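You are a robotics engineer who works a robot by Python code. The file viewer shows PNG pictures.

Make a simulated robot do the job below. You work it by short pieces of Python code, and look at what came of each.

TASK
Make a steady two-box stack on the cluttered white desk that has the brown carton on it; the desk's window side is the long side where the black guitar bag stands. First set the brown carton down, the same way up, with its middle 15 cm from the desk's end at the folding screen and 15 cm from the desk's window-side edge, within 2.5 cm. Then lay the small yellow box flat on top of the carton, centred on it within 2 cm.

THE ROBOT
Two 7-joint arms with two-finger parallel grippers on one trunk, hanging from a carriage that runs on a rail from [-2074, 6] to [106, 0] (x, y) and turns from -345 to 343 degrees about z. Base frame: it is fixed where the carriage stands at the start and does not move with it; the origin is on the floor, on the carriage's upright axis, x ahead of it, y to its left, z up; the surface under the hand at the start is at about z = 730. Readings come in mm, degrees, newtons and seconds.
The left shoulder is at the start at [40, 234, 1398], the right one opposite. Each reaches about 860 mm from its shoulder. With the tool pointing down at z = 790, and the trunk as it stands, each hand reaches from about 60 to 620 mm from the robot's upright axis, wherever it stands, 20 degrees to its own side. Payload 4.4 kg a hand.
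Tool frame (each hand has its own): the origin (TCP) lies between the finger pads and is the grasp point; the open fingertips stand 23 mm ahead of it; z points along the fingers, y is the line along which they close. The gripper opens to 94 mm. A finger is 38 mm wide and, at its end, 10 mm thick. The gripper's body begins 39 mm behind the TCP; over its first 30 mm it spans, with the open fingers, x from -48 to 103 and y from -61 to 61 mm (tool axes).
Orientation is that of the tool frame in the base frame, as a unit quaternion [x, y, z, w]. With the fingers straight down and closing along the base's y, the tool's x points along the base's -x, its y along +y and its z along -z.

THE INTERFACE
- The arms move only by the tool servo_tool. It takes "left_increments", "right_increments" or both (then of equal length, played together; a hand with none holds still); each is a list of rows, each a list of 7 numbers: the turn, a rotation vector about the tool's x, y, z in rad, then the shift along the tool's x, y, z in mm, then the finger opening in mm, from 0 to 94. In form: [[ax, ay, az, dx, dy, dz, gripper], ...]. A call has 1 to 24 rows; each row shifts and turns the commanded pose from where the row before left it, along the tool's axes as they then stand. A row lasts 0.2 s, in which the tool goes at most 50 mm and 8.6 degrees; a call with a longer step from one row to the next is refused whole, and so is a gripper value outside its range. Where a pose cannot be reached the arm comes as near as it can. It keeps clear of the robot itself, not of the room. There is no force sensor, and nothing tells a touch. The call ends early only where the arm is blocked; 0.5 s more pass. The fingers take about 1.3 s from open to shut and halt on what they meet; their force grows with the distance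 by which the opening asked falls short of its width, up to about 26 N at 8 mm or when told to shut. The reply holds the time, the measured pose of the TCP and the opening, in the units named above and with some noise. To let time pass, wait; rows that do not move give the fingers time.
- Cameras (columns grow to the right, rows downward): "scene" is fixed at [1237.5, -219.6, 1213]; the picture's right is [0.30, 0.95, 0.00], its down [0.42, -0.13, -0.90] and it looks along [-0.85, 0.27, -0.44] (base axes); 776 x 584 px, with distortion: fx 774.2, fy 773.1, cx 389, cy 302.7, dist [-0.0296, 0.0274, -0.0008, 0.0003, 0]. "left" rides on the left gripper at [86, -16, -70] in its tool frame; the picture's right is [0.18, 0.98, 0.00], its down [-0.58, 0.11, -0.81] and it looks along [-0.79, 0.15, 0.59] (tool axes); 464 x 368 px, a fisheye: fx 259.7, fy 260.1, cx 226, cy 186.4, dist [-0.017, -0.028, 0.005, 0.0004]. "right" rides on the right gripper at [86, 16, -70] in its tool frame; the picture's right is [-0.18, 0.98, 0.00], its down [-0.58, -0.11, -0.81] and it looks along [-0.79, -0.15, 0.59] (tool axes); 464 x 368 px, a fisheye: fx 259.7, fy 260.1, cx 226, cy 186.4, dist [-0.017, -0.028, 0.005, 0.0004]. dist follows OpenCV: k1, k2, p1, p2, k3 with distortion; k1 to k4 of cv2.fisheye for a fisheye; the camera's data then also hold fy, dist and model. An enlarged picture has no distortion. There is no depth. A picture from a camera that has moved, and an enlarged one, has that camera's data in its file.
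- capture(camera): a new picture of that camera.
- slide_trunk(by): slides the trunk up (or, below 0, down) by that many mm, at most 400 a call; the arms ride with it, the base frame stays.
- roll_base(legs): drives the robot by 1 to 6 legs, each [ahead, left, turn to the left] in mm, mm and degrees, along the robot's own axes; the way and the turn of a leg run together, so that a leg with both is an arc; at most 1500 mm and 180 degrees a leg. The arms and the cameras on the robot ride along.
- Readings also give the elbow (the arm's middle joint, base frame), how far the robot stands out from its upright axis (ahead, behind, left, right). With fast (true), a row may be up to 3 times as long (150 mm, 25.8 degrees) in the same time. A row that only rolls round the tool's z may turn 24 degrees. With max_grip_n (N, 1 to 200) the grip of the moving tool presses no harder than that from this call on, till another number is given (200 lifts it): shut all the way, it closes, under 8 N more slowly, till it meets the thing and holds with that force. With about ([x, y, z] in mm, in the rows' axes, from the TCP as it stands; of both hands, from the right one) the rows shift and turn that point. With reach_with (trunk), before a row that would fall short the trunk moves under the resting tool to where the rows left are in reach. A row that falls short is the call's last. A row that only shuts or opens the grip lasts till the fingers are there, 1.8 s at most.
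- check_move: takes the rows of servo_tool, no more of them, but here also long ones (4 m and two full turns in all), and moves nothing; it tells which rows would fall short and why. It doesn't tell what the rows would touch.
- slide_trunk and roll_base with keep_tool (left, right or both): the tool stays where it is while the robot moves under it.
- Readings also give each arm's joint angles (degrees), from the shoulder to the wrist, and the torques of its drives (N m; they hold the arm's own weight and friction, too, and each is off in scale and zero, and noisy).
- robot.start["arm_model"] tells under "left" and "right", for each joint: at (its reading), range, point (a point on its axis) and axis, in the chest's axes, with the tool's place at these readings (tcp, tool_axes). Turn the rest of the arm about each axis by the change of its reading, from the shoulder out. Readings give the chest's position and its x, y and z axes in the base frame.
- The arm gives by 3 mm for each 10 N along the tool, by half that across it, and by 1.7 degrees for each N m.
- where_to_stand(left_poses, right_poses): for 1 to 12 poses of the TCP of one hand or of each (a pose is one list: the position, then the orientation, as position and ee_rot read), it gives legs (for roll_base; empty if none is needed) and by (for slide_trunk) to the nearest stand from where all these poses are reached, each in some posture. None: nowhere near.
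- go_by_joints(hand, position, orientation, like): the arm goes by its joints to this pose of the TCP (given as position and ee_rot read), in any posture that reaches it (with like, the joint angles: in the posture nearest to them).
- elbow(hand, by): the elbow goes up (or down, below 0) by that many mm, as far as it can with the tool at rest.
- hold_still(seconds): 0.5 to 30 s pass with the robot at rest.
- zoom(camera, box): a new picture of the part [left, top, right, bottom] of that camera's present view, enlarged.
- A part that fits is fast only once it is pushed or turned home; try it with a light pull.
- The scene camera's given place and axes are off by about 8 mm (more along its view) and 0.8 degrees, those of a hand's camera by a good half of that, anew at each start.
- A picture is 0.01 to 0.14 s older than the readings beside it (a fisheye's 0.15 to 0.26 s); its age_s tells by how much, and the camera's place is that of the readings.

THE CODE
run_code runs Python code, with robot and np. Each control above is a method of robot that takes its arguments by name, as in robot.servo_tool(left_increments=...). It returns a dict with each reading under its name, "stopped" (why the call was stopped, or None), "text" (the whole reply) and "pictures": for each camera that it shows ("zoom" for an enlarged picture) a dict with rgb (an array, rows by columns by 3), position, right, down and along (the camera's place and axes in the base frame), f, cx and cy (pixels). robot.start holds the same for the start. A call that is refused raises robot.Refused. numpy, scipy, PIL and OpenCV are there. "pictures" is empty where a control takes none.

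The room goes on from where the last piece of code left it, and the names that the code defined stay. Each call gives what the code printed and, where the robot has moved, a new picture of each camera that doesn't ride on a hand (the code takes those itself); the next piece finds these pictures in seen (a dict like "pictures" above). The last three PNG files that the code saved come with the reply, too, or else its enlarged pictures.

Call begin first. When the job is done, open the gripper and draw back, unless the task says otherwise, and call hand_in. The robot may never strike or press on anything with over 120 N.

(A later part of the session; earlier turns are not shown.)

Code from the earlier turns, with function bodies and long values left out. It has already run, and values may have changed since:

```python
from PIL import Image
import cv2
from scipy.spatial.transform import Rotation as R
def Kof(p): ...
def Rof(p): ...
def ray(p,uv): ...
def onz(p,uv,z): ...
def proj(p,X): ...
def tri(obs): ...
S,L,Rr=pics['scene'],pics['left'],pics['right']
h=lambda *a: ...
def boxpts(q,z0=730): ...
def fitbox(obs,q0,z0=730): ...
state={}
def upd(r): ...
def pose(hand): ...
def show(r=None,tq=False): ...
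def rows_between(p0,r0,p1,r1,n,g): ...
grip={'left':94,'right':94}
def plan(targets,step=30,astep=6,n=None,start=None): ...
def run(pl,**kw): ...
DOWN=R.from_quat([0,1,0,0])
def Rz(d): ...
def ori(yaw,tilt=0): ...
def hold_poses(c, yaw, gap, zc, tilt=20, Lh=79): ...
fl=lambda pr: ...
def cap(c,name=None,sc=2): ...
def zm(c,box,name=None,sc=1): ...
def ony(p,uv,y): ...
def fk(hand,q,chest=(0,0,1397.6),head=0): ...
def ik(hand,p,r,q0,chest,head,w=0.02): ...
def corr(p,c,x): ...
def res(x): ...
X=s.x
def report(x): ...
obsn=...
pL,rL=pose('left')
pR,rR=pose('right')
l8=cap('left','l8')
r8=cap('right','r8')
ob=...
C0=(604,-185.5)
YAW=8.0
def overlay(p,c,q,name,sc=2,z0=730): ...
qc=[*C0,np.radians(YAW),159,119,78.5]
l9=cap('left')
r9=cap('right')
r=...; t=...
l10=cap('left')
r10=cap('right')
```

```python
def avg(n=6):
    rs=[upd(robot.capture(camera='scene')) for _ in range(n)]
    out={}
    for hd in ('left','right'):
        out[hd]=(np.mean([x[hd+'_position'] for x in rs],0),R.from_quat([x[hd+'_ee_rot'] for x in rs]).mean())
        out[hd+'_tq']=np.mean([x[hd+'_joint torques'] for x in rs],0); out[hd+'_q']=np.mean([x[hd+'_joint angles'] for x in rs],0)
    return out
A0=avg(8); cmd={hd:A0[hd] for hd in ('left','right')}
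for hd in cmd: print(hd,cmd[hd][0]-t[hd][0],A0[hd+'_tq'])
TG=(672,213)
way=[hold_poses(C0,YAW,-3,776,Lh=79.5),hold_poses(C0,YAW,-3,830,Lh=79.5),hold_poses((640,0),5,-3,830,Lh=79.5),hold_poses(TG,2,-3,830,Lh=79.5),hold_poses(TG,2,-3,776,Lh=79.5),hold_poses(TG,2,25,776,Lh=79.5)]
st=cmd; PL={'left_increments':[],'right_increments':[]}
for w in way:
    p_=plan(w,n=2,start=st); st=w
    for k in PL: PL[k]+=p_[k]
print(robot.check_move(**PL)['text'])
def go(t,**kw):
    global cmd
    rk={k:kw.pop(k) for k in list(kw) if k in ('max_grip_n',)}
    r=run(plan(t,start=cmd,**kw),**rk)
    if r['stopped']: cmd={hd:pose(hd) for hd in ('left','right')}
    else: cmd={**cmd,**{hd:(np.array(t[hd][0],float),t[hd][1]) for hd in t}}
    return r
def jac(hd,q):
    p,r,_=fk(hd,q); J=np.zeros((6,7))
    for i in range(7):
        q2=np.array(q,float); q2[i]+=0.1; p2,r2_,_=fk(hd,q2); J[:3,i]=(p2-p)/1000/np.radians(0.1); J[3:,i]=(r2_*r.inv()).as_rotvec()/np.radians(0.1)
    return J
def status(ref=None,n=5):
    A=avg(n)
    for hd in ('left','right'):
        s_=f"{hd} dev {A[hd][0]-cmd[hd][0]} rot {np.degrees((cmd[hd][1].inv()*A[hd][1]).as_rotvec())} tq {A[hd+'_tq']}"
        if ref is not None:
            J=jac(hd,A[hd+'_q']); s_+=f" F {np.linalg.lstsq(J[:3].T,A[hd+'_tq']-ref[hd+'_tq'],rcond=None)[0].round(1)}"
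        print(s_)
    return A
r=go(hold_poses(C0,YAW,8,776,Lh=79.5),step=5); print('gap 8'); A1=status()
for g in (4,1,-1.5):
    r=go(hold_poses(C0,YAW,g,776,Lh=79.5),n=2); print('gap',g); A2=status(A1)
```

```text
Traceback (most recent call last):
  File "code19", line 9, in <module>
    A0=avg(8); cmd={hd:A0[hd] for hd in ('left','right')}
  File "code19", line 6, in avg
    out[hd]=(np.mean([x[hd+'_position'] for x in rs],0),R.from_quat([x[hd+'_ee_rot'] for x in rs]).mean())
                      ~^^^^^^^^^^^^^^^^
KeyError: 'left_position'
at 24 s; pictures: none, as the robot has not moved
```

```python
def avg(n=4):
    rs=[upd(robot.hold_still(seconds=0.5)) for _ in range(n)]
    out={}
    for hd in ('left','right'):
        out[hd]=(np.mean([x[hd+'_position'] for x in rs],0),R.from_quat([x[hd+'_ee_rot'] for x in rs]).mean())
        out[hd+'_tq']=np.mean([x[hd+'_joint torques'] for x in rs],0); out[hd+'_q']=np.mean([x[hd+'_joint angles'] for x in rs],0)
    return out
A0=avg(5); cmd={hd:A0[hd] for hd in ('left','right')}
for hd in cmd: print(hd,cmd[hd][0]-t[hd][0],A0[hd+'_tq'])
TG=(672,213)
way=[hold_poses(C0,YAW,-3,776,Lh=79.5),hold_poses(C0,YAW,-3,830,Lh=79.5),hold_poses((640,0),5,-3,830,Lh=79.5),hold_poses(TG,2,-3,830,Lh=79.5),hold_poses(TG,2,-3,776,Lh=79.5),hold_poses(TG,2,25,776,Lh=79.5)]
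st=cmd; PL={'left_increments':[],'right_increments':[]}
for w in way:
    p_=plan(w,n=2,start=st); st=w
    for k in PL: PL[k]+=p_[k]
print(robot.check_move(**PL)['text'])
def go(t,**kw):
    global cmd
    rk={k:kw.pop(k) for k in list(kw) if k in ('max_grip_n',)}
    r=run(plan(t,start=cmd,**kw),**rk)
    if r['stopped']: cmd={hd:pose(hd) for hd in ('left','right')}
    else: cmd={**cmd,**{hd:(np.array(t[hd][0],float),t[hd][1]) for hd in t}}
    return r
def jac(hd,q):
    p,r,_=fk(hd,q); J=np.zeros((6,7))
    for i in range(7):
        q2=np.array(q,float); q2[i]+=0.1; p2,r2_,_=fk(hd,q2); J[:3,i]=(p2-p)/1000/np.radians(0.1); J[3:,i]=(r2_*r.inv()).as_rotvec()/np.radians(0.1)
    return J
def status(ref=None,n=3):
    A=avg(n)
    for hd in ('left','right'):
        s_=f"{hd} dev {A[hd][0]-cmd[hd][0]} rot {np.degrees((cmd[hd][1].inv()*A[hd][1]).as_rotvec())} tq {A[hd+'_tq']}"
        if ref is not None:
            J=jac(hd,A[hd+'_q']); s_+=f" F {np.linalg.lstsq(J[:3].T,A[hd+'_tq']-ref[hd+'_tq'],rcond=None)[0].round(1)}"
        print(s_)
    return A
r=go(hold_poses(C0,YAW,8,776,Lh=79.5),step=5); print('gap 8'); A1=status()
for g in (4,1,-1.5):
    r=go(hold_poses(C0,YAW,g,776,Lh=79.5),n=2); print('gap',g); A2=status(A1)
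zs=zm('scene',[0,290,440,584],'zs')
```

```text
left [ 1.52 -0.56  0.89] [17.84 -2.5   6.02  5.47  0.23  0.31  0.15]
right [-0.64  0.04 -0.51] [17.62  8.3   7.51  3.23  0.26  0.03 -0.18]
every row is in reach
gap 8
left dev [-1.94 -0.65 -1.38] rot [-0.17  0.16 -0.04] tq [17.81 -3.09  5.87  5.57  0.24  0.32  0.14]
right dev [ 0.61  0.15 -0.05] rot [ 0.1   0.17 -0.34] tq [17.57  8.21  7.53  3.19  0.22  0.06 -0.18]
gap 4
left dev [-2.5   0.41 -0.91] rot [-0.17  0.16 -0.04] tq [17.85 -3.25  5.83  5.57  0.23  0.34  0.14] F [ 0.2 -0.3 -0.2]
right dev [0.27 0.12 1.25] rot [ 0.1   0.17 -0.34] tq [17.58  7.71  7.33  3.18  0.23  0.05 -0.17] F [ 0.5  0.6 -0.7]
gap 1
left dev [-2.42  0.45 -0.28] rot [-0.2   0.21 -0.19] tq [18.19 -4.34  5.96  5.69  0.29  0.51  0.12] F [ 1.4 -2.5 -0.9]
right dev [ 0.38  0.29 -0.51] rot [ 0.1   0.17 -0.34] tq [17.58  7.54  7.58  3.46  0.24  0.03 -0.17] F [ 0.2  0.9 -0. ]
gap -1.5
left dev [-0.76  1.59 -0.41] rot [-0.14  0.4  -0.21] tq [18.31 -6.25  6.09  6.61  0.48  0.99  0.14] F [ 1.3 -5.3 -0.5]
right dev [ 0.56 -0.99  0.89] rot [ 0.18  0.43 -0.26] tq [17.03  4.8   7.02  4.54  0.92  0.19 -0.22] F [-0.2  5.  -0.7]
at 35 s; pictures: scene, zs.png
```

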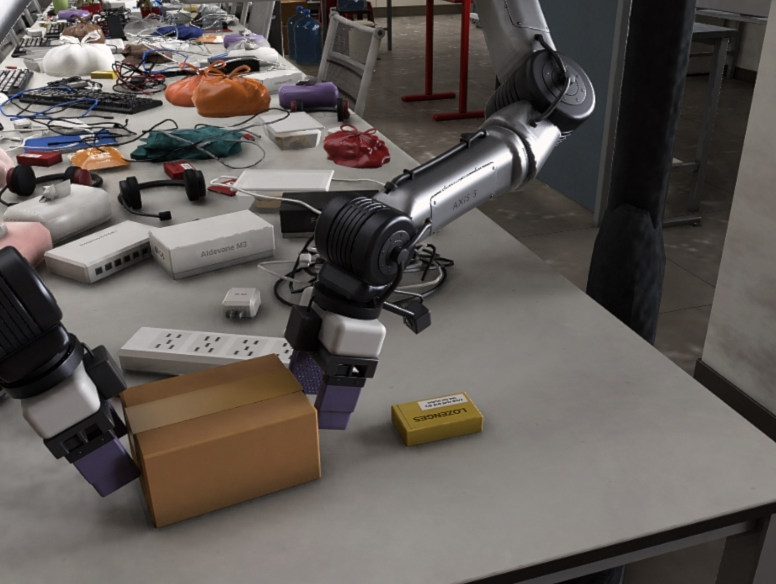

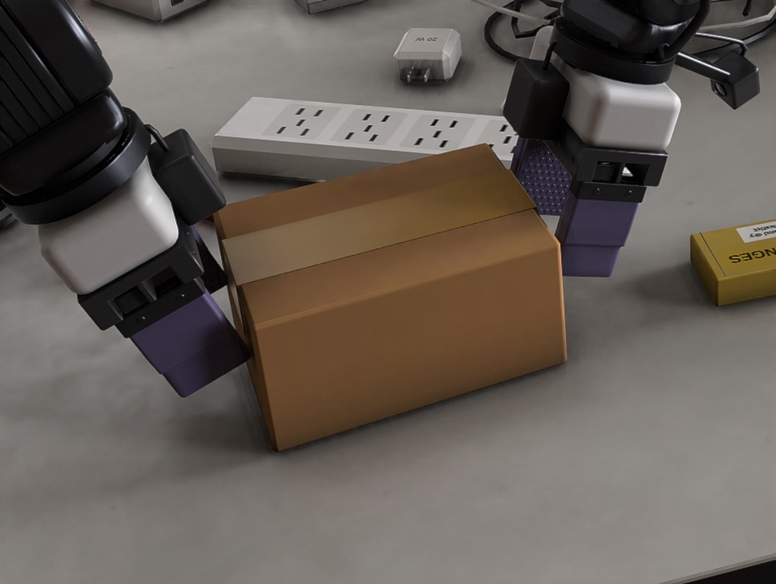

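```python
for g in (-3.5,-5.5):
    r=go(hold_poses(C0,YAW,g,776,Lh=79.5),n=2); print('gap',g); A2=status(A1,2)
show()
```

```text
gap -3.5
left dev [-1.94  3.17 -2.01] rot [-0.06  0.66 -0.13] tq [18.6  -7.89  6.26  7.45  0.61  1.42  0.17] F [ 1.5 -7.7 -0. ]
right dev [ 1.34 -2.77  1.19] rot [ 0.1   0.5  -0.25] tq [16.98  3.51  6.67  5.13  1.26  0.23 -0.12] F [-0.4  6.9 -0.8]
gap -5.5
left dev [-0.72  4.45 -1.31] rot [-0.01  1.06 -0.14] tq [ 18.82 -11.32   6.56   8.67   0.98   2.21   0.18] F [  2.5 -13.4  -0.6]
right dev [ 1.52 -4.95  0.89] rot [ 0.33  0.77 -0.2 ] tq [16.81  0.54  6.46  6.65  1.89  0.46 -0.12] F [-0.8 11.3 -0.5]
t 39.0 stopped None base [103.2, -1.6, 0.1] chest [101.0, 0.3, 1279.5]
  left [589.4, -82.3, 789.8] [0.646, 0.745, -0.108, 0.124] open 60.3 elbow [408.3, 239.9, 1015.5] q [44.0, 5.1, -75.0, 68.6, 51.5, -63.5, -23.2] 
  right [619.4, -289.2, 792.0] [0.745, -0.646, -0.124, -0.112] open 59.7 elbow [331.8, -448.8, 1037.3] q [34.6, 38.8, -51.3, 73.5, 71.3, -72.1, -78.8]
at 39 s; pictures: scene
```

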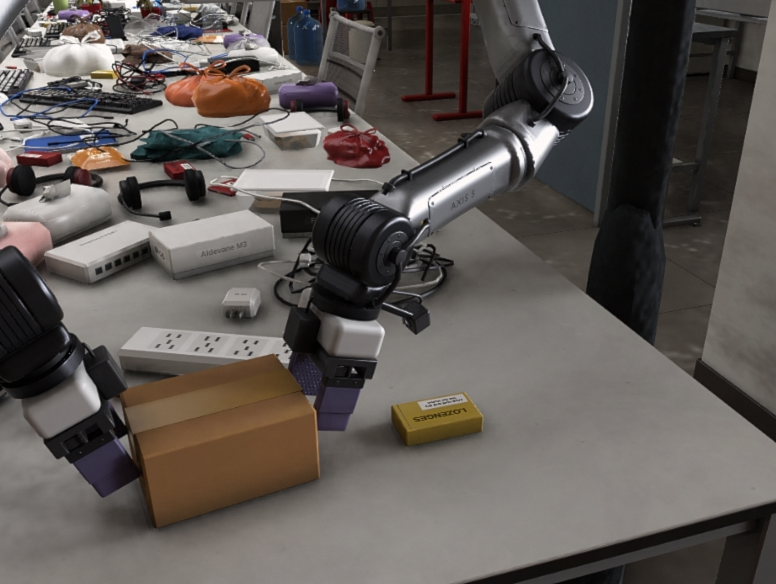

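```python
G=-8
r=go(hold_poses(C0,YAW,G,776,Lh=79.5),n=2); A3=status(A1,2)
if not r['stopped']:
    lA=cap('left','lA')
    r=go(hold_poses(C0,YAW,G,788,Lh=79.5),n=4); A4=status(A1,2)
    lB=cap('left','lB')
zs=zm('scene',[0,290,440,584],'zs')
```

```text
left dev [-2.87  8.03 -2.61] rot [-0.01  1.06 -0.14] tq [ 19.16 -13.59   6.89   9.57   1.19   2.83   0.21] F [  3.3 -17.2  -0.7]
right dev [ 1.77 -7.13  1.09] rot [-0.01  1.06 -0.14] tq [16.54 -2.56  5.54  7.63  2.54  0.61 -0.1 ] F [-0.3 15.8 -2. ]
left dev [-1.87  6.23 -1.51] rot [-0.    1.24 -0.05] tq [ 19.34 -13.2    7.1    9.75   1.17   2.87   0.21] F [  2.5 -16.1   0.9]
right dev [ 0.87 -7.43  0.89] rot [ 0.2   1.05 -0.17] tq [16.65 -2.51  6.    8.24  2.71  0.7  -0.02] F [-1.5 16.1 -0.1]
at 43 s; pictures: scene, lA.png, lB.png, zs.png
```

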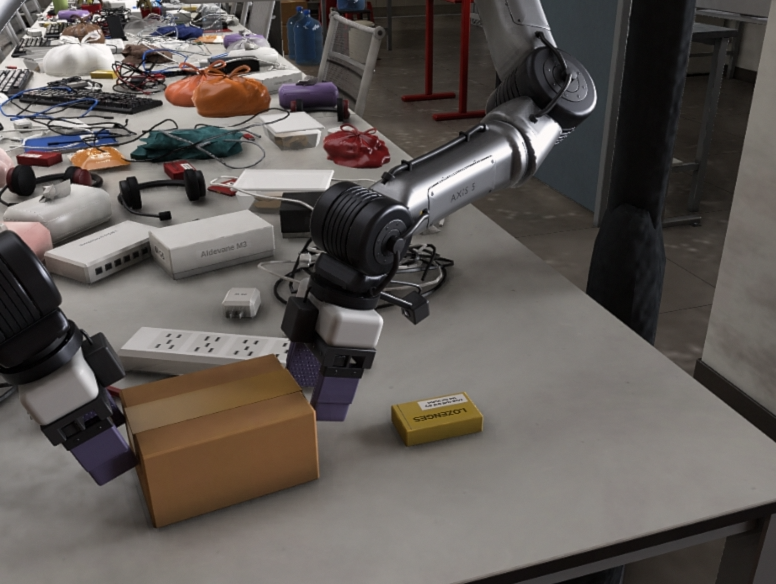

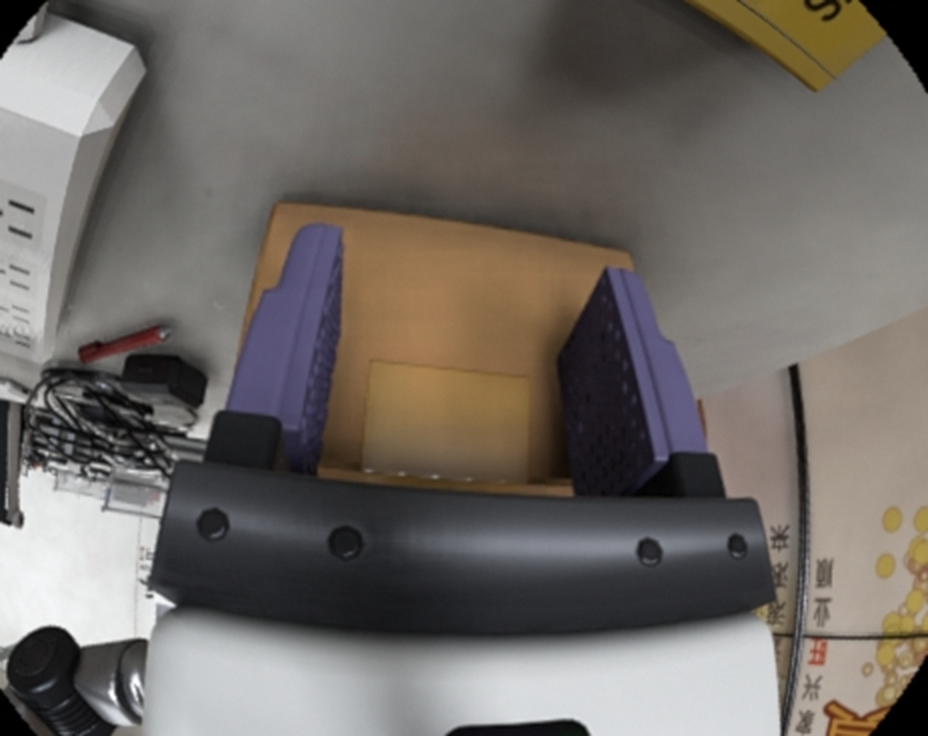

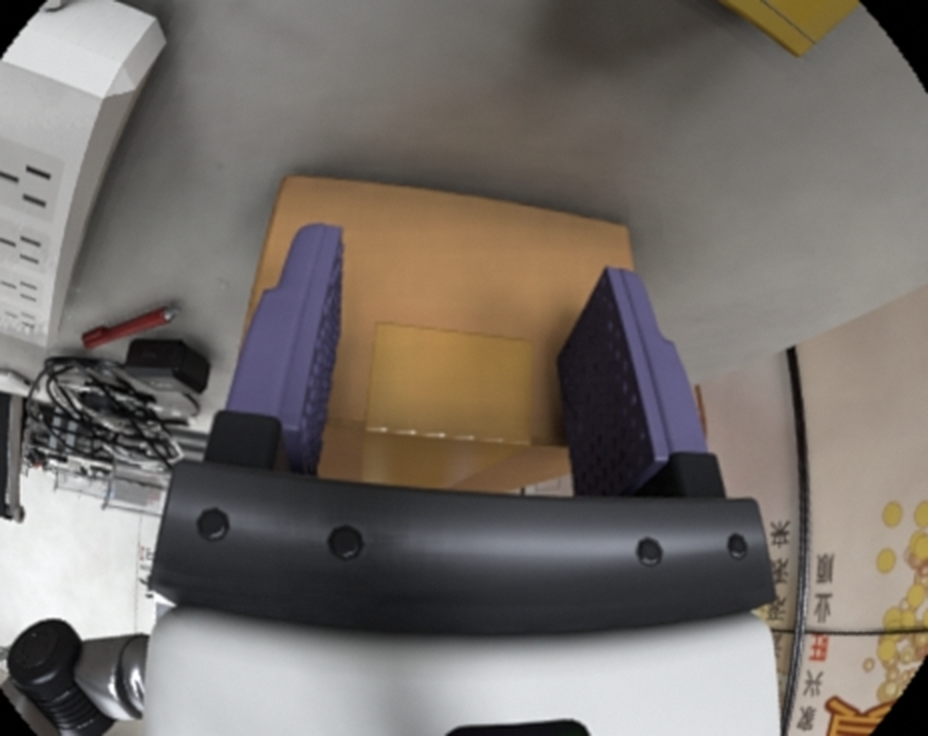

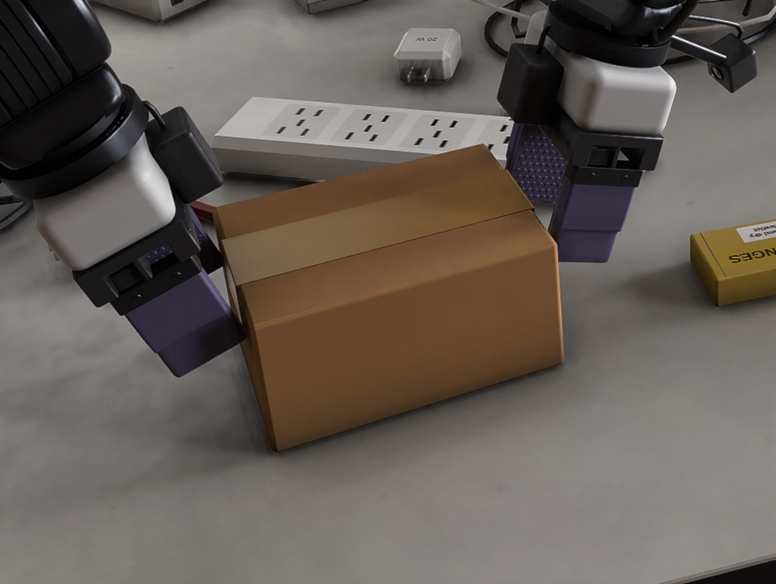

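```python
def Fnow(ref):
    o=[]
    for hd in ('left','right'):
        J=jac(hd,state[hd+'_joint angles']); o.append(np.linalg.lstsq(J[:3].T,np.array(state[hd+'_joint torques'])-ref[hd+'_tq'],rcond=None)[0].round(1))
    return o
r=go(hold_poses(C0,YAW,G,774,Lh=79.5),n=4); print('down',Fnow(A1)); A5=status(A1,3)
zs=zm('scene',[60,380,200,520],'zs')
zs2=zm('scene',[250,330,390,470],'zs2')
```

```text
down [array([  2.6, -17.1,  -0.4]), array([ 0.7, 16.8, -2.8])]
left dev [-1.37  6.43 -2.71] rot [-0.08  1.15 -0.04] tq [ 18.94 -13.8    6.78   9.86   1.25   2.9    0.23] F [  2.7 -17.2  -0.4]
right dev [ 0.37 -7.23  1.49] rot [ 0.09  1.   -0.07] tq [16.5  -2.95  5.72  8.14  2.61  0.68 -0.11] F [-0.9 16.4 -1.2]
at 45 s; pictures: scene, zs.png, zs2.png
```

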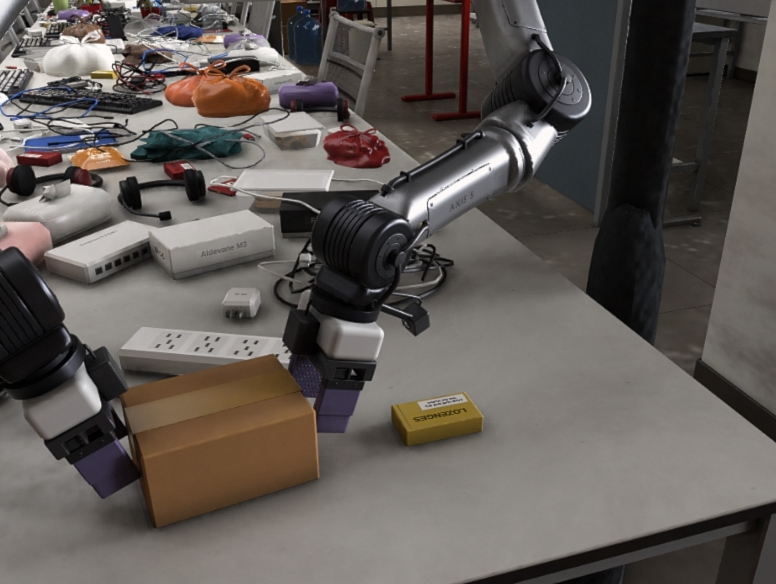

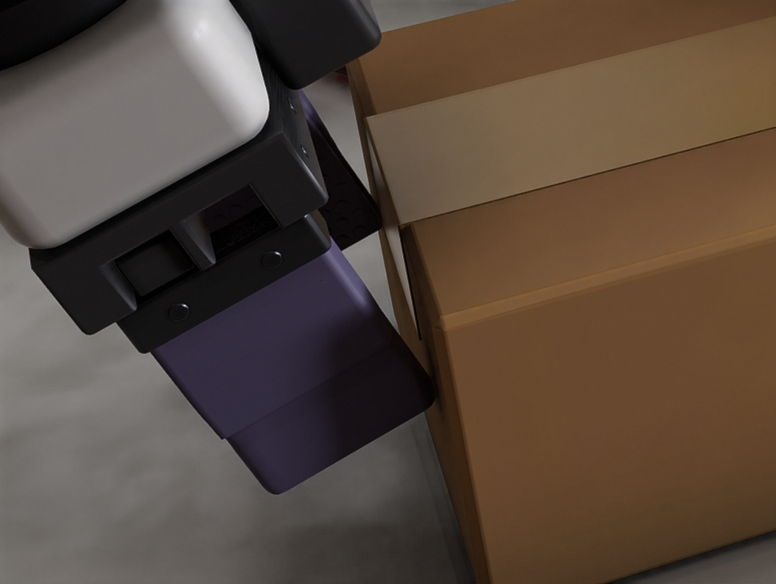

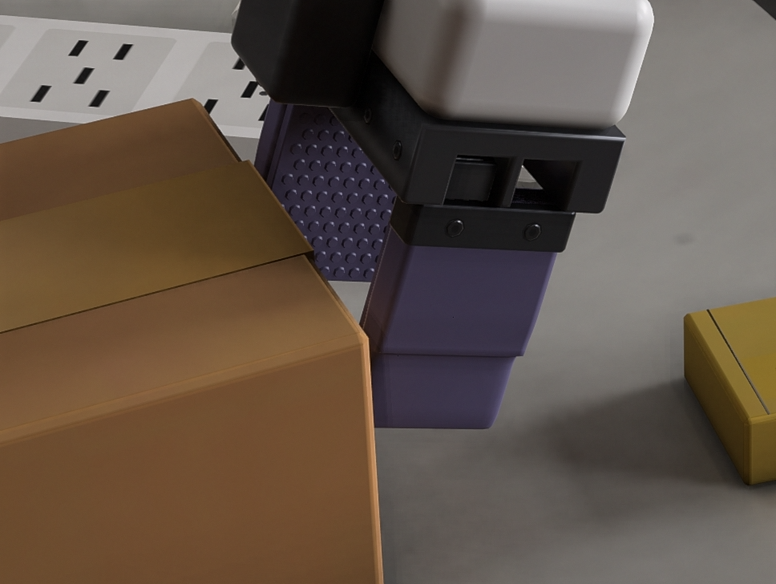

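```python
r=go(hold_poses(C0,YAW,2,774,Lh=79.5),n=3)
r=go(hold_poses(C0,YAW,25,778,Lh=79.5),step=8)
r=go(hold_poses(C0,YAW,45,880,Lh=79.5),step=20); show()
W=68; PHI=38
def pad_poses(c,yaw,gap,zc,Lh=79.5,phi=PHI,w=W):
    v=Rz(yaw).apply([0,1,0]); out={}
    for hd,s in (('left',1),('right',-1)):
        r=Rz(yaw)*R.from_euler('x',-s*phi,degrees=True)*DOWN; cp=np.array([c[0],c[1],zc])+s*(Lh+gap)*v
        out[hd]=(cp-r.apply([0,s*w/2,23]),r)
    return out
C0=(604.5,-187)
way=[pad_poses(C0,YAW,45,860),pad_poses(C0,YAW,20,776),pad_poses(C0,YAW,-9,776),pad_poses(C0,YAW,-9,830),pad_poses((640,0),5,-9,830),pad_poses(TG,2,-9,830),pad_poses(TG,2,-9,776),pad_poses(TG,2,25,776)]
st=cmd; PL={'left_increments':[],'right_increments':[]}
grip['left']=grip['right']=W
for w in way:
    p_=plan(w,n=2,start=st); st=w
    for k in PL: PL[k]+=p_[k]
print(robot.check_move(**PL)['text'])
for hn in ('left','right'):
    q=np.array(state[hn+'_joint angles'])
    for w in way:
        q,e,el=ik(hn,*w[hn],q,state['chest position'],0); print(hn,w[hn][0].round(0),q.round(0),round(e,1),el.round(0))
```

```text
t 49.0 stopped None base [103.2, -1.6, 0.1] chest [100.7, -0.3, 1279.6]
  left [580.8, -35.7, 894.6] [0.645, 0.744, -0.111, 0.131] open 60.6 elbow [421.6, 306.7, 1042.5] q [48.4, 15.9, -71.4, 91.1, 55.4, -75.3, -15.5] 
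  right [624.1, -333.1, 895.2] [0.745, -0.644, -0.129, -0.114] open 59.7 elbow [326.7, -495.7, 1080.7] q [38.3, 47.6, -46.6, 83.7, 77.4, -81.6, -76.2] 
every row is in reach
left [589. -76. 899.] [ 30.   6. -46.  89.  47. -74.  55.] 0.0 [348. 250. 967.]
left [ 592. -101.  815.] [ 29.   1. -48.  73.  46. -62.  47.] 0.0 [338. 219. 960.]
left [ 596. -130.  815.] [ 30.  -3. -49.  68.  45. -61.  47.] 0.0 [346. 194. 968.]
left [ 596. -130.  869.] [ 32.  -1. -48.  77.  44. -68.  53.] 0.0 [355. 202. 972.]
left [635.  58. 869.] [ 30.  17. -38.  83.  61. -74.  37.] 0.0 [346. 325. 978.]
left [670. 271. 869.] [ 33.  31. -28.  69.  76. -82.  11.] 0.0 [ 343.  413. 1018.]
left [670. 271. 815.] [ 33.  28. -29.  60.  76. -78.   3.] 0.0 [ 347.  394. 1009.]
left [669. 305. 815.] [ 33.  29. -27.  57.  77. -80.  -1.] 0.0 [ 347.  406. 1016.]
right [ 620. -298.  899.] [ 35.  45. -41.  80.  92. -80.   8.] 0.0 [ 321. -483. 1062.]
right [ 617. -273.  815.] [ 32.  38. -44.  70.  88. -74.   0.] 0.0 [ 324. -447. 1030.]
right [ 613. -244.  815.] [ 32.  37. -45.  73.  87. -73.   4.] 0.0 [ 325. -440. 1024.]
right [ 613. -244.  869.] [ 33.  40. -44.  81.  88. -76.  11.] 0.0 [ 324. -460. 1041.]
right [645. -58. 869.] [ 40.  20. -51.  76.  75. -71.  28.] 0.0 [ 385. -343. 1016.]
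right [674. 155. 869.] [ 50.  -9. -56.  44.  67. -61.  31.] 0.0 [ 431. -151. 1056.]
right [674. 155. 815.] [ 50. -15. -53.  25.  71. -55.  17.] 0.0 [ 425. -111. 1067.]
right [675. 121. 815.] [ 47.  -8. -54.  37.  70. -58.  21.] 0.0 [ 423. -155. 1044.]
at 49 s; pictures: scene
```

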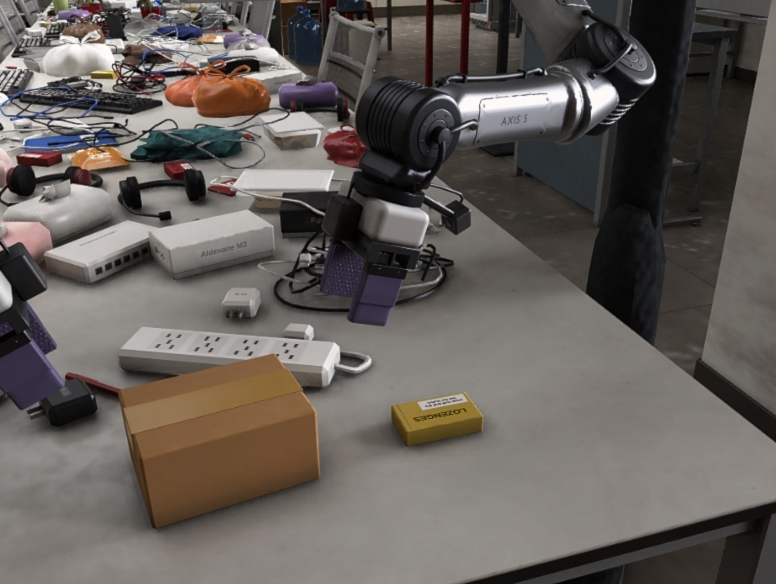

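```python
r=go(pad_poses(C0,YAW,40,860),step=15,astep=6); show()
qc=[*C0,np.radians(YAW),159,119,78.5]
l11=cap('left'); r11=cap('right'); _=overlay(l11,'left',qc,'l11'); _=overlay(r11,'right',qc,'r11')
z12=zm('scene',[100,330,360,540]); _=overlay(z12,'scene',qc,'z12',1)
```

```text
t 52.7 stopped None base [103.2, -1.6, 0.1] chest [100.7, -0.3, 1279.2]
  left [588.5, -83.3, 898.4] [-0.064, 0.943, -0.324, 0.024] open 68.7 elbow [359.2, 256.7, 973.7] q [32.4, 7.1, -49.7, 88.3, 49.0, -71.3, 57.8] 
  right [617.6, -293.4, 898.3] [-0.068, 0.944, 0.322, -0.024] open 67.8 elbow [315.6, -477.6, 1056.2] q [33.4, 43.4, -38.6, 80.9, 89.6, -81.8, 8.4]
at 53 s; pictures: scene, l11.png, r11.png, z12.png
```

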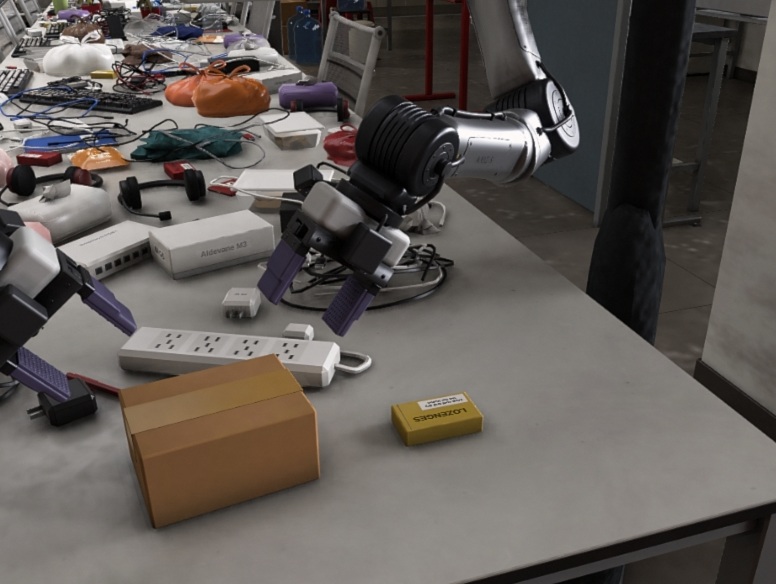

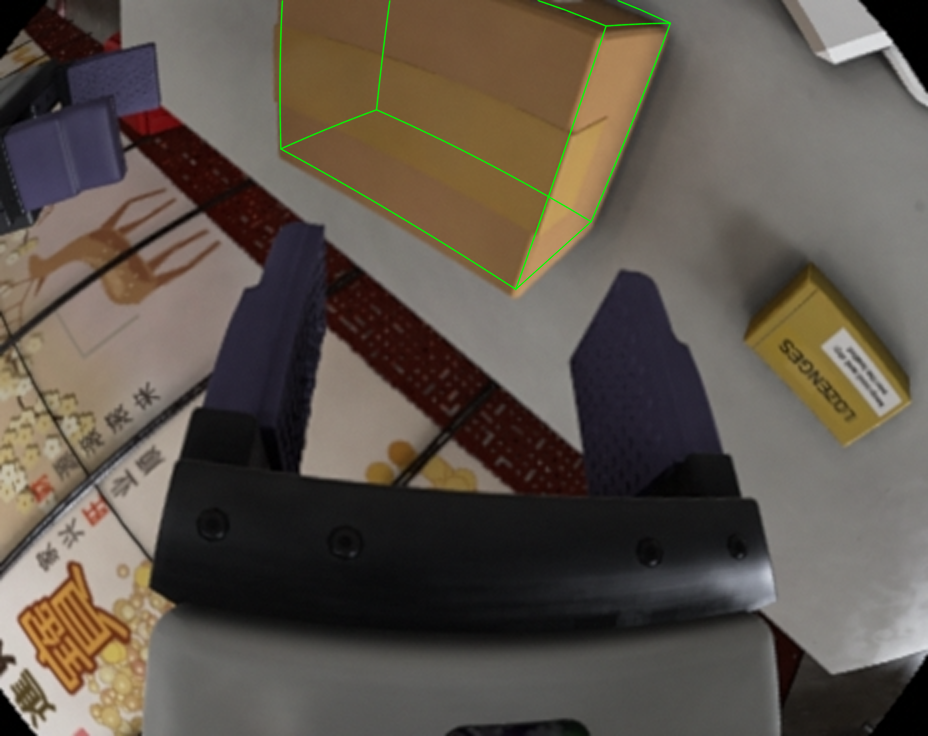

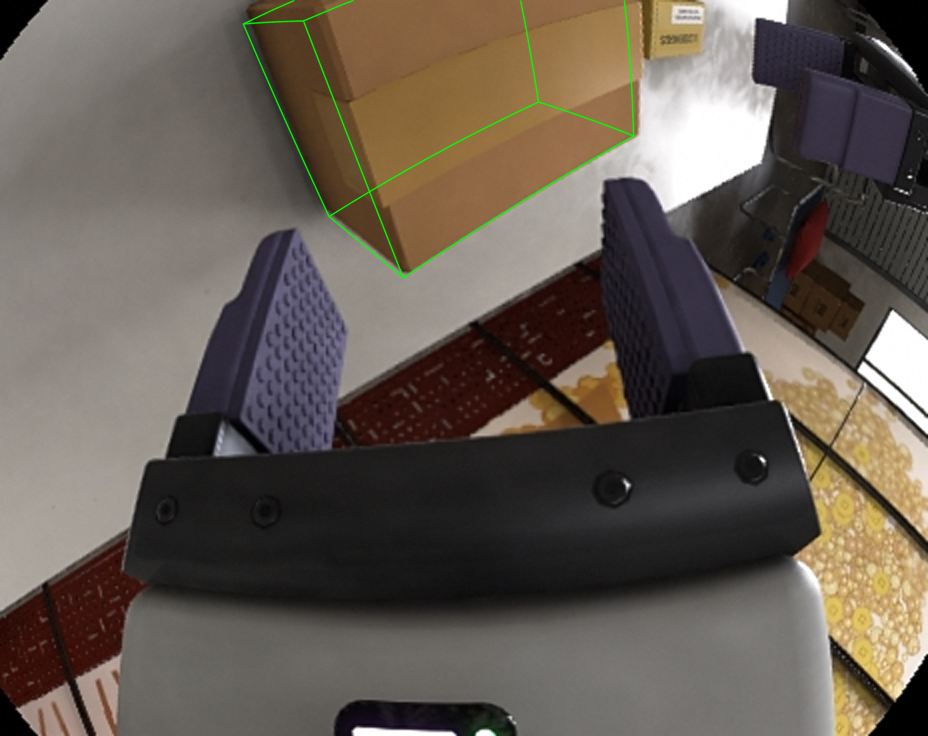

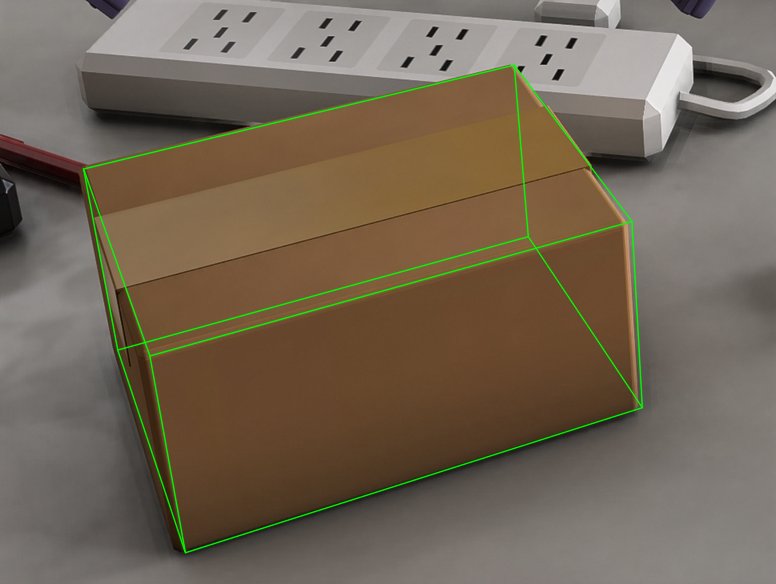

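```python
C0=(605,-187.5)
r=go(pad_poses(C0,YAW,25,810),step=12)
if not r['stopped']: r=go(pad_poses(C0,YAW,22,778),step=6)
if not r['stopped']:
    r=go(pad_poses(C0,YAW,7,778),step=4); B1=status(None,3)
    for hd,s_ in (('left',1),('right',-1)): print(hd,'outer tip',B1[hd][0]+B1[hd][1].apply([0,s_*34,23]),'inner tip',B1[hd][0]+B1[hd][1].apply([0,-s_*34,23]))
l12=cap('left','l12'); r12=cap('right','r12'); zs=zm('scene',[0,250,440,584],'zs')
```

```text
left dev [-1.32 -0.98 -0.32] rot [-0.09 -0.07  0.26] tq [16.08 -4.93  3.6   7.41  0.49  0.49  0.14]
right dev [-0.18  0.52 -0.59] rot [ 0.45  0.06 -0.34] tq [17.31  7.53  7.1   3.82  0.56 -0.01 -0.17]
left outer tip [ 591.82 -102.74  777.7 ] inner tip [ 598.97 -155.91  819.48]
right outer tip [ 617.08 -272.92  777.51] inner tip [ 609.17 -219.59  818.95]
at 59 s; pictures: scene, l12.png, r12.png, zs.png
```

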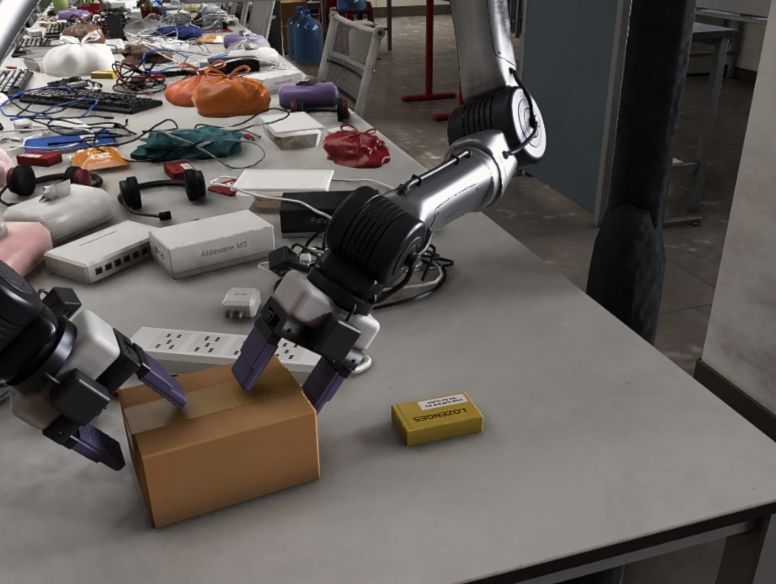

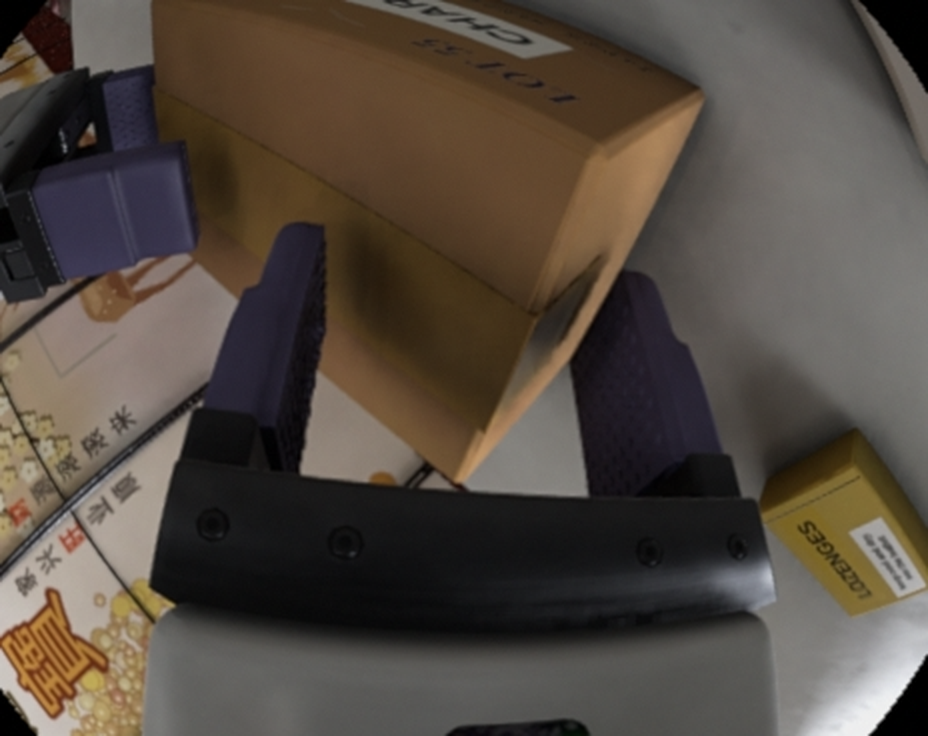

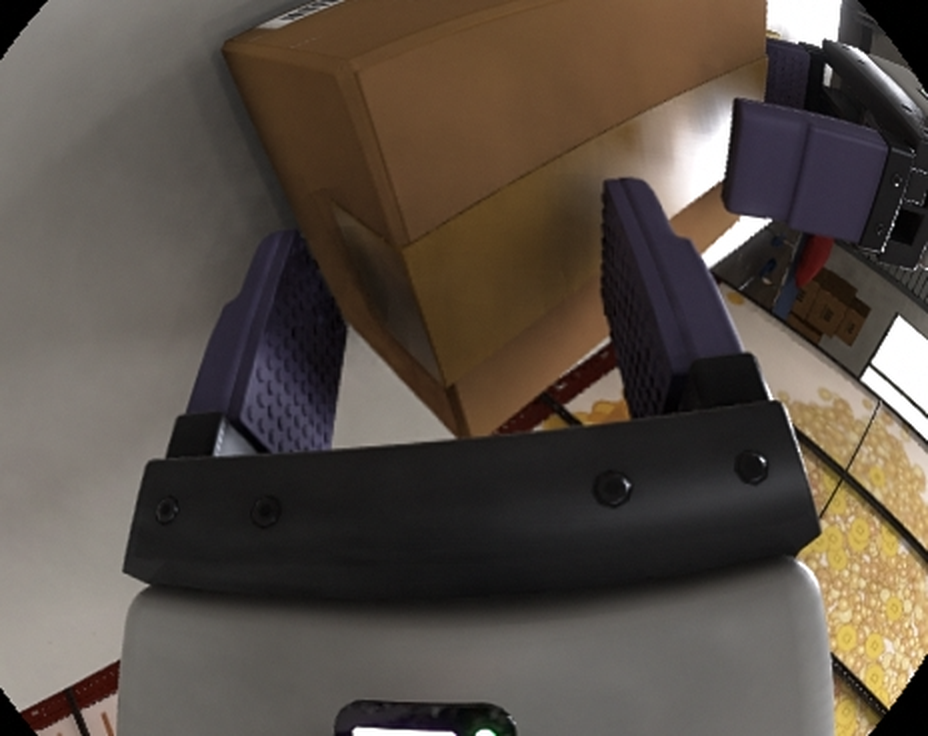

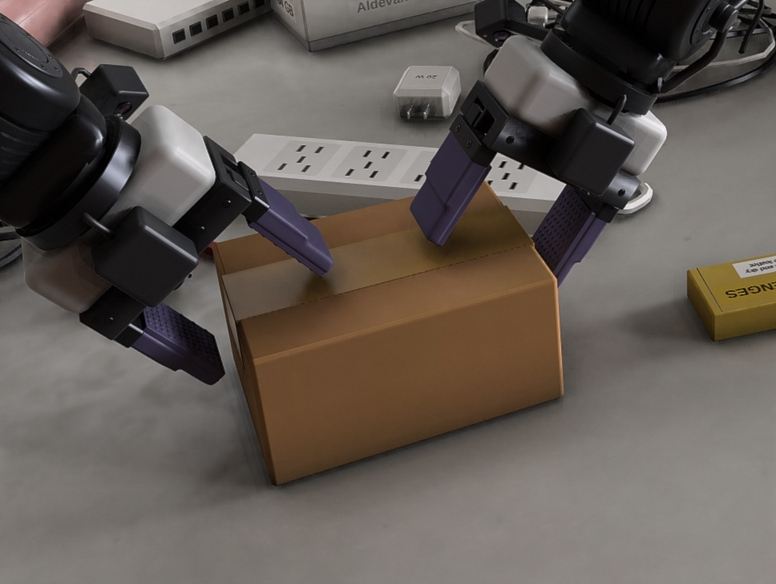

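```python
ZC=775
for g in (2,-1,-4,-7):
    r=go(pad_poses(C0,YAW,g,ZC),n=2); print('gap',g,state['left_opening'],state['right_opening']); B2=status(B1,2)
    if r['stopped']: break
```

```text
gap 2 68.8 67.8
left dev [-0.87 -0.3   0.84] rot [-0.1  -0.07  0.27] tq [16.07 -5.65  3.44  7.65  0.58  0.56  0.15] F [-0.  -1.1  0. ]
right dev [1.72 0.85 0.74] rot [ 0.28  0.14 -0.25] tq [17.11  7.58  7.52  3.83  0.57  0.01 -0.15] F [-0.1 -0.2  0.2]
gap -1 68.8 68.5
left dev [-2.83 -0.03  0.24] rot [-0.46 -0.09  0.28] tq [16.54 -7.52  3.18  8.04  0.76  0.93  0.15] F [ 1.5 -4.9 -0.7]
right dev [-0.07 -1.82  1.24] rot [ 0.45  0.03 -0.23] tq [16.93  5.64  6.75  4.63  0.92 -0.06 -0.17] F [-0.7  2.9  0.1]
gap -4 69.3 69.5
left dev [-1.35  2.24  0.84] rot [-0.83 -0.04  0.15] tq [16.96 -9.49  3.12  8.45  0.94  1.56  0.11] F [ 3.7 -9.1 -1.8]
right dev [ 2.05 -2.79  0.44] rot [ 0.96 -0.24 -0.06] tq [16.67  2.47  5.77  6.22  1.85 -0.17 -0.22] F [-2.4  7.9  1.1]
gap -7 70.0 69.6
left dev [-2.12  5.91 -2.51] rot [-1.06  0.02  0.01] tq [ 16.84 -12.05   2.56   9.57   1.4    2.04   0.11] F [  2.8 -12.6  -1. ]
right dev [ 1.47 -6.01  0.74] rot [ 1.37 -0.11 -0.01] tq [17.09 -0.28  5.46  7.08  2.34  0.2  -0.14] F [-0.6 12.1  0.2]
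at 66 s; pictures: scene
```

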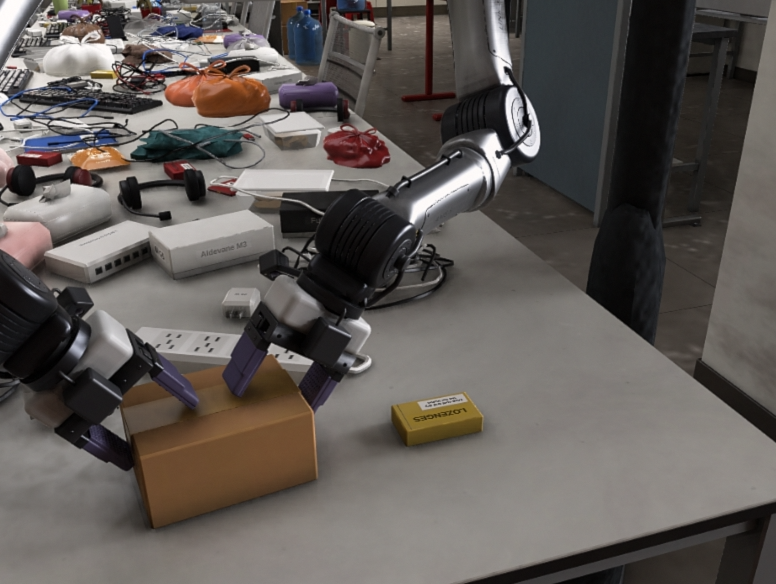

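```python
G=-9.5
r=go(pad_poses(C0,YAW,G,ZC),n=2); B3=status(B1,2)
if not r['stopped']:
    lA=cap('left','lA')
    r=go(pad_poses(C0,YAW,G,ZC+12),n=4); print(Fnow(B1)); B4=status(B1,3)
    lB=cap('left','lB')
zs=zm('scene',[0,250,440,584],'zs')
```

```text
left dev [-1.12  4.89 -0.66] rot [-1.67 -0.02  0.04] tq [ 17.37 -14.06   2.33   9.81   1.57   2.67   0.11] F [  5.5 -17.4  -2.7]
right dev [ 1.82 -5.49  0.24] rot [ 1.79 -0.08  0.01] tq [15.66 -2.65  4.21  8.05  2.95  0.09 -0.18] F [-3.  15.9 -0.4]
[array([  3.5, -16.1,   3.2]), array([-4. , 15.2,  3.3])]
left dev [-2.52  5.12 -4.99] rot [-1.68  0.09  0.  ] tq [ 19.   -15.74   2.97  11.94   2.     2.82   0.14] F [  3.1 -16.5   3.6]
right dev [ 0.02 -5.86  0.14] rot [ 1.79 -0.08  0.01] tq [16.65 -2.64  4.91  8.65  3.18  0.2  -0.19] F [-2.9 16.1  1.8]
at 70 s; pictures: scene, lA.png, lB.png, zs.png
```

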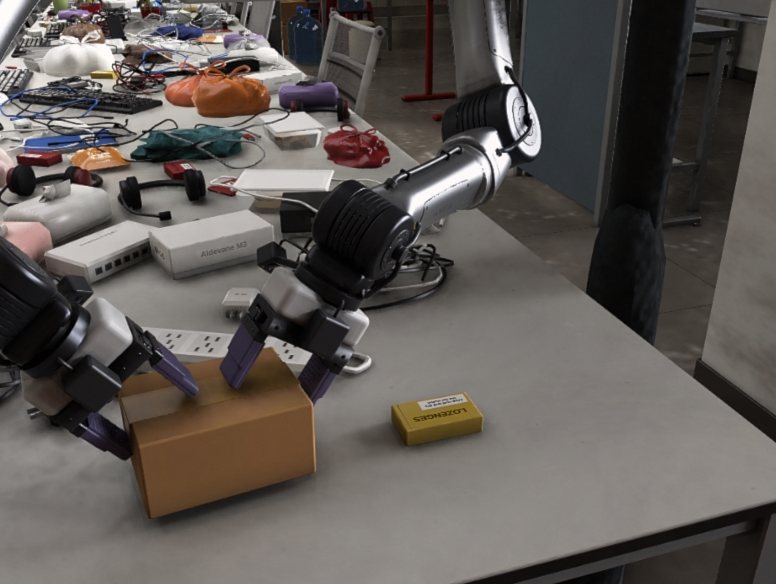

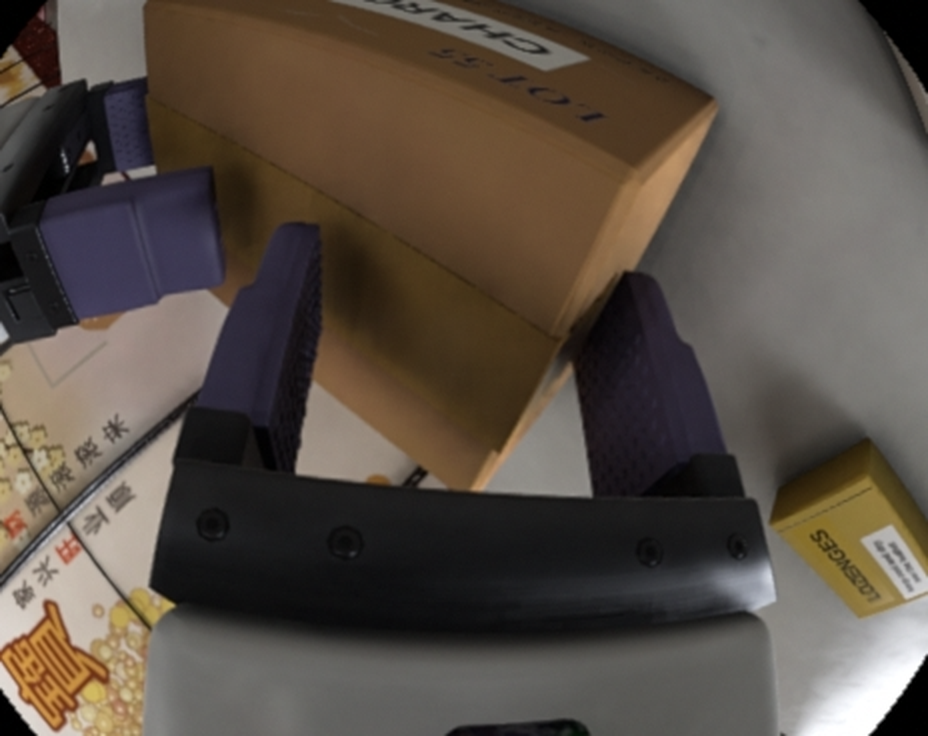

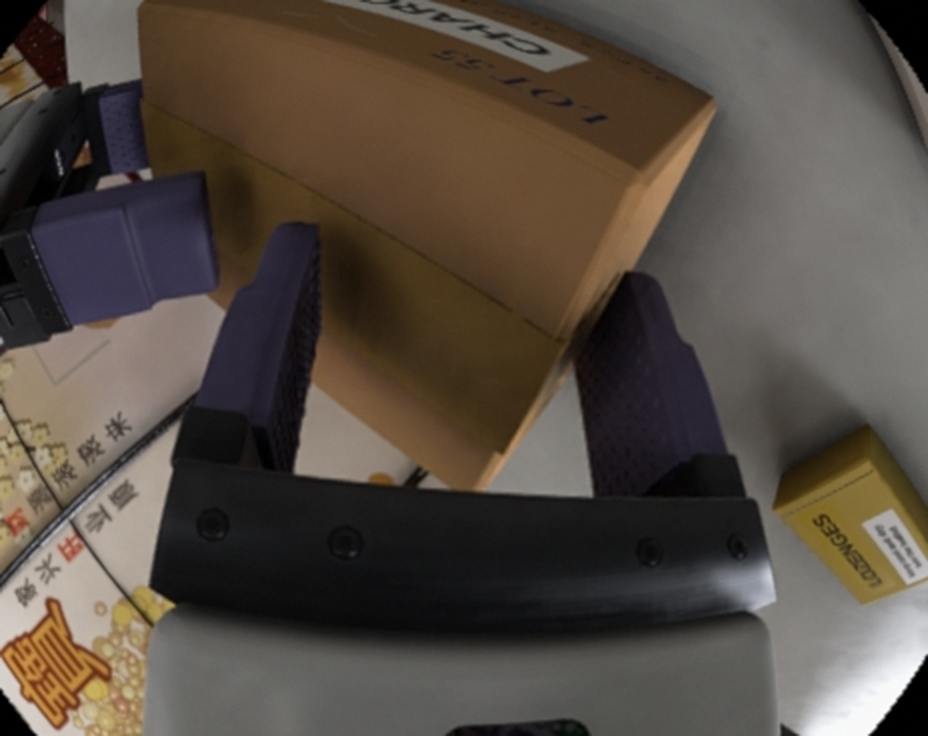

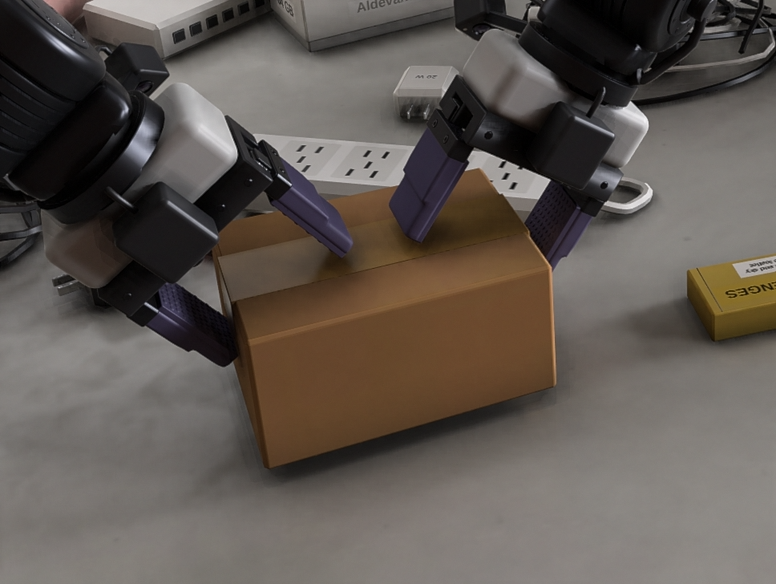

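```python
r=go(pad_poses(C0,YAW,G,ZC+48),step=8)
if not r['stopped']: r=go(pad_poses((650,-120),6,G,ZC+48),step=10)
if not r['stopped']: r=go(pad_poses((668,80),3,G,ZC+48),step=12)
show(); _=status(None,1)
lC=cap('left','lC')
```

```text
t 77.7 stopped None base [103.2, -1.6, 0.1] chest [100.4, -0.2, 1278.4]
  left [662.9, 142.9, 862.2] [-0.025, 0.95, -0.312, 0.008] open 71.3 elbow [359.2, 371.1, 1008.2] q [35.0, 24.7, -39.9, 75.6, 71.3, -73.9, 26.3] 
  right [670.3, 15.3, 860.6] [-0.025, 0.95, 0.312, -0.004] open 70.7 elbow [407.5, -267.3, 1015.1] q [42.8, 8.9, -50.8, 64.5, 67.4, -69.3, 29.8] 
left dev [-2.2   5.51  0.04] rot [-1.64  0.01 -0.02] tq [20.88 -6.63  4.83 10.73  2.94  2.16  0.31]
right dev [-0.8  -7.51 -1.46] rot [ 1.65 -0.45 -0.17] tq [ 20.4  -13.61   4.36   9.8    3.01   1.26  -0.18]
at 78 s; pictures: scene, lC.png
```

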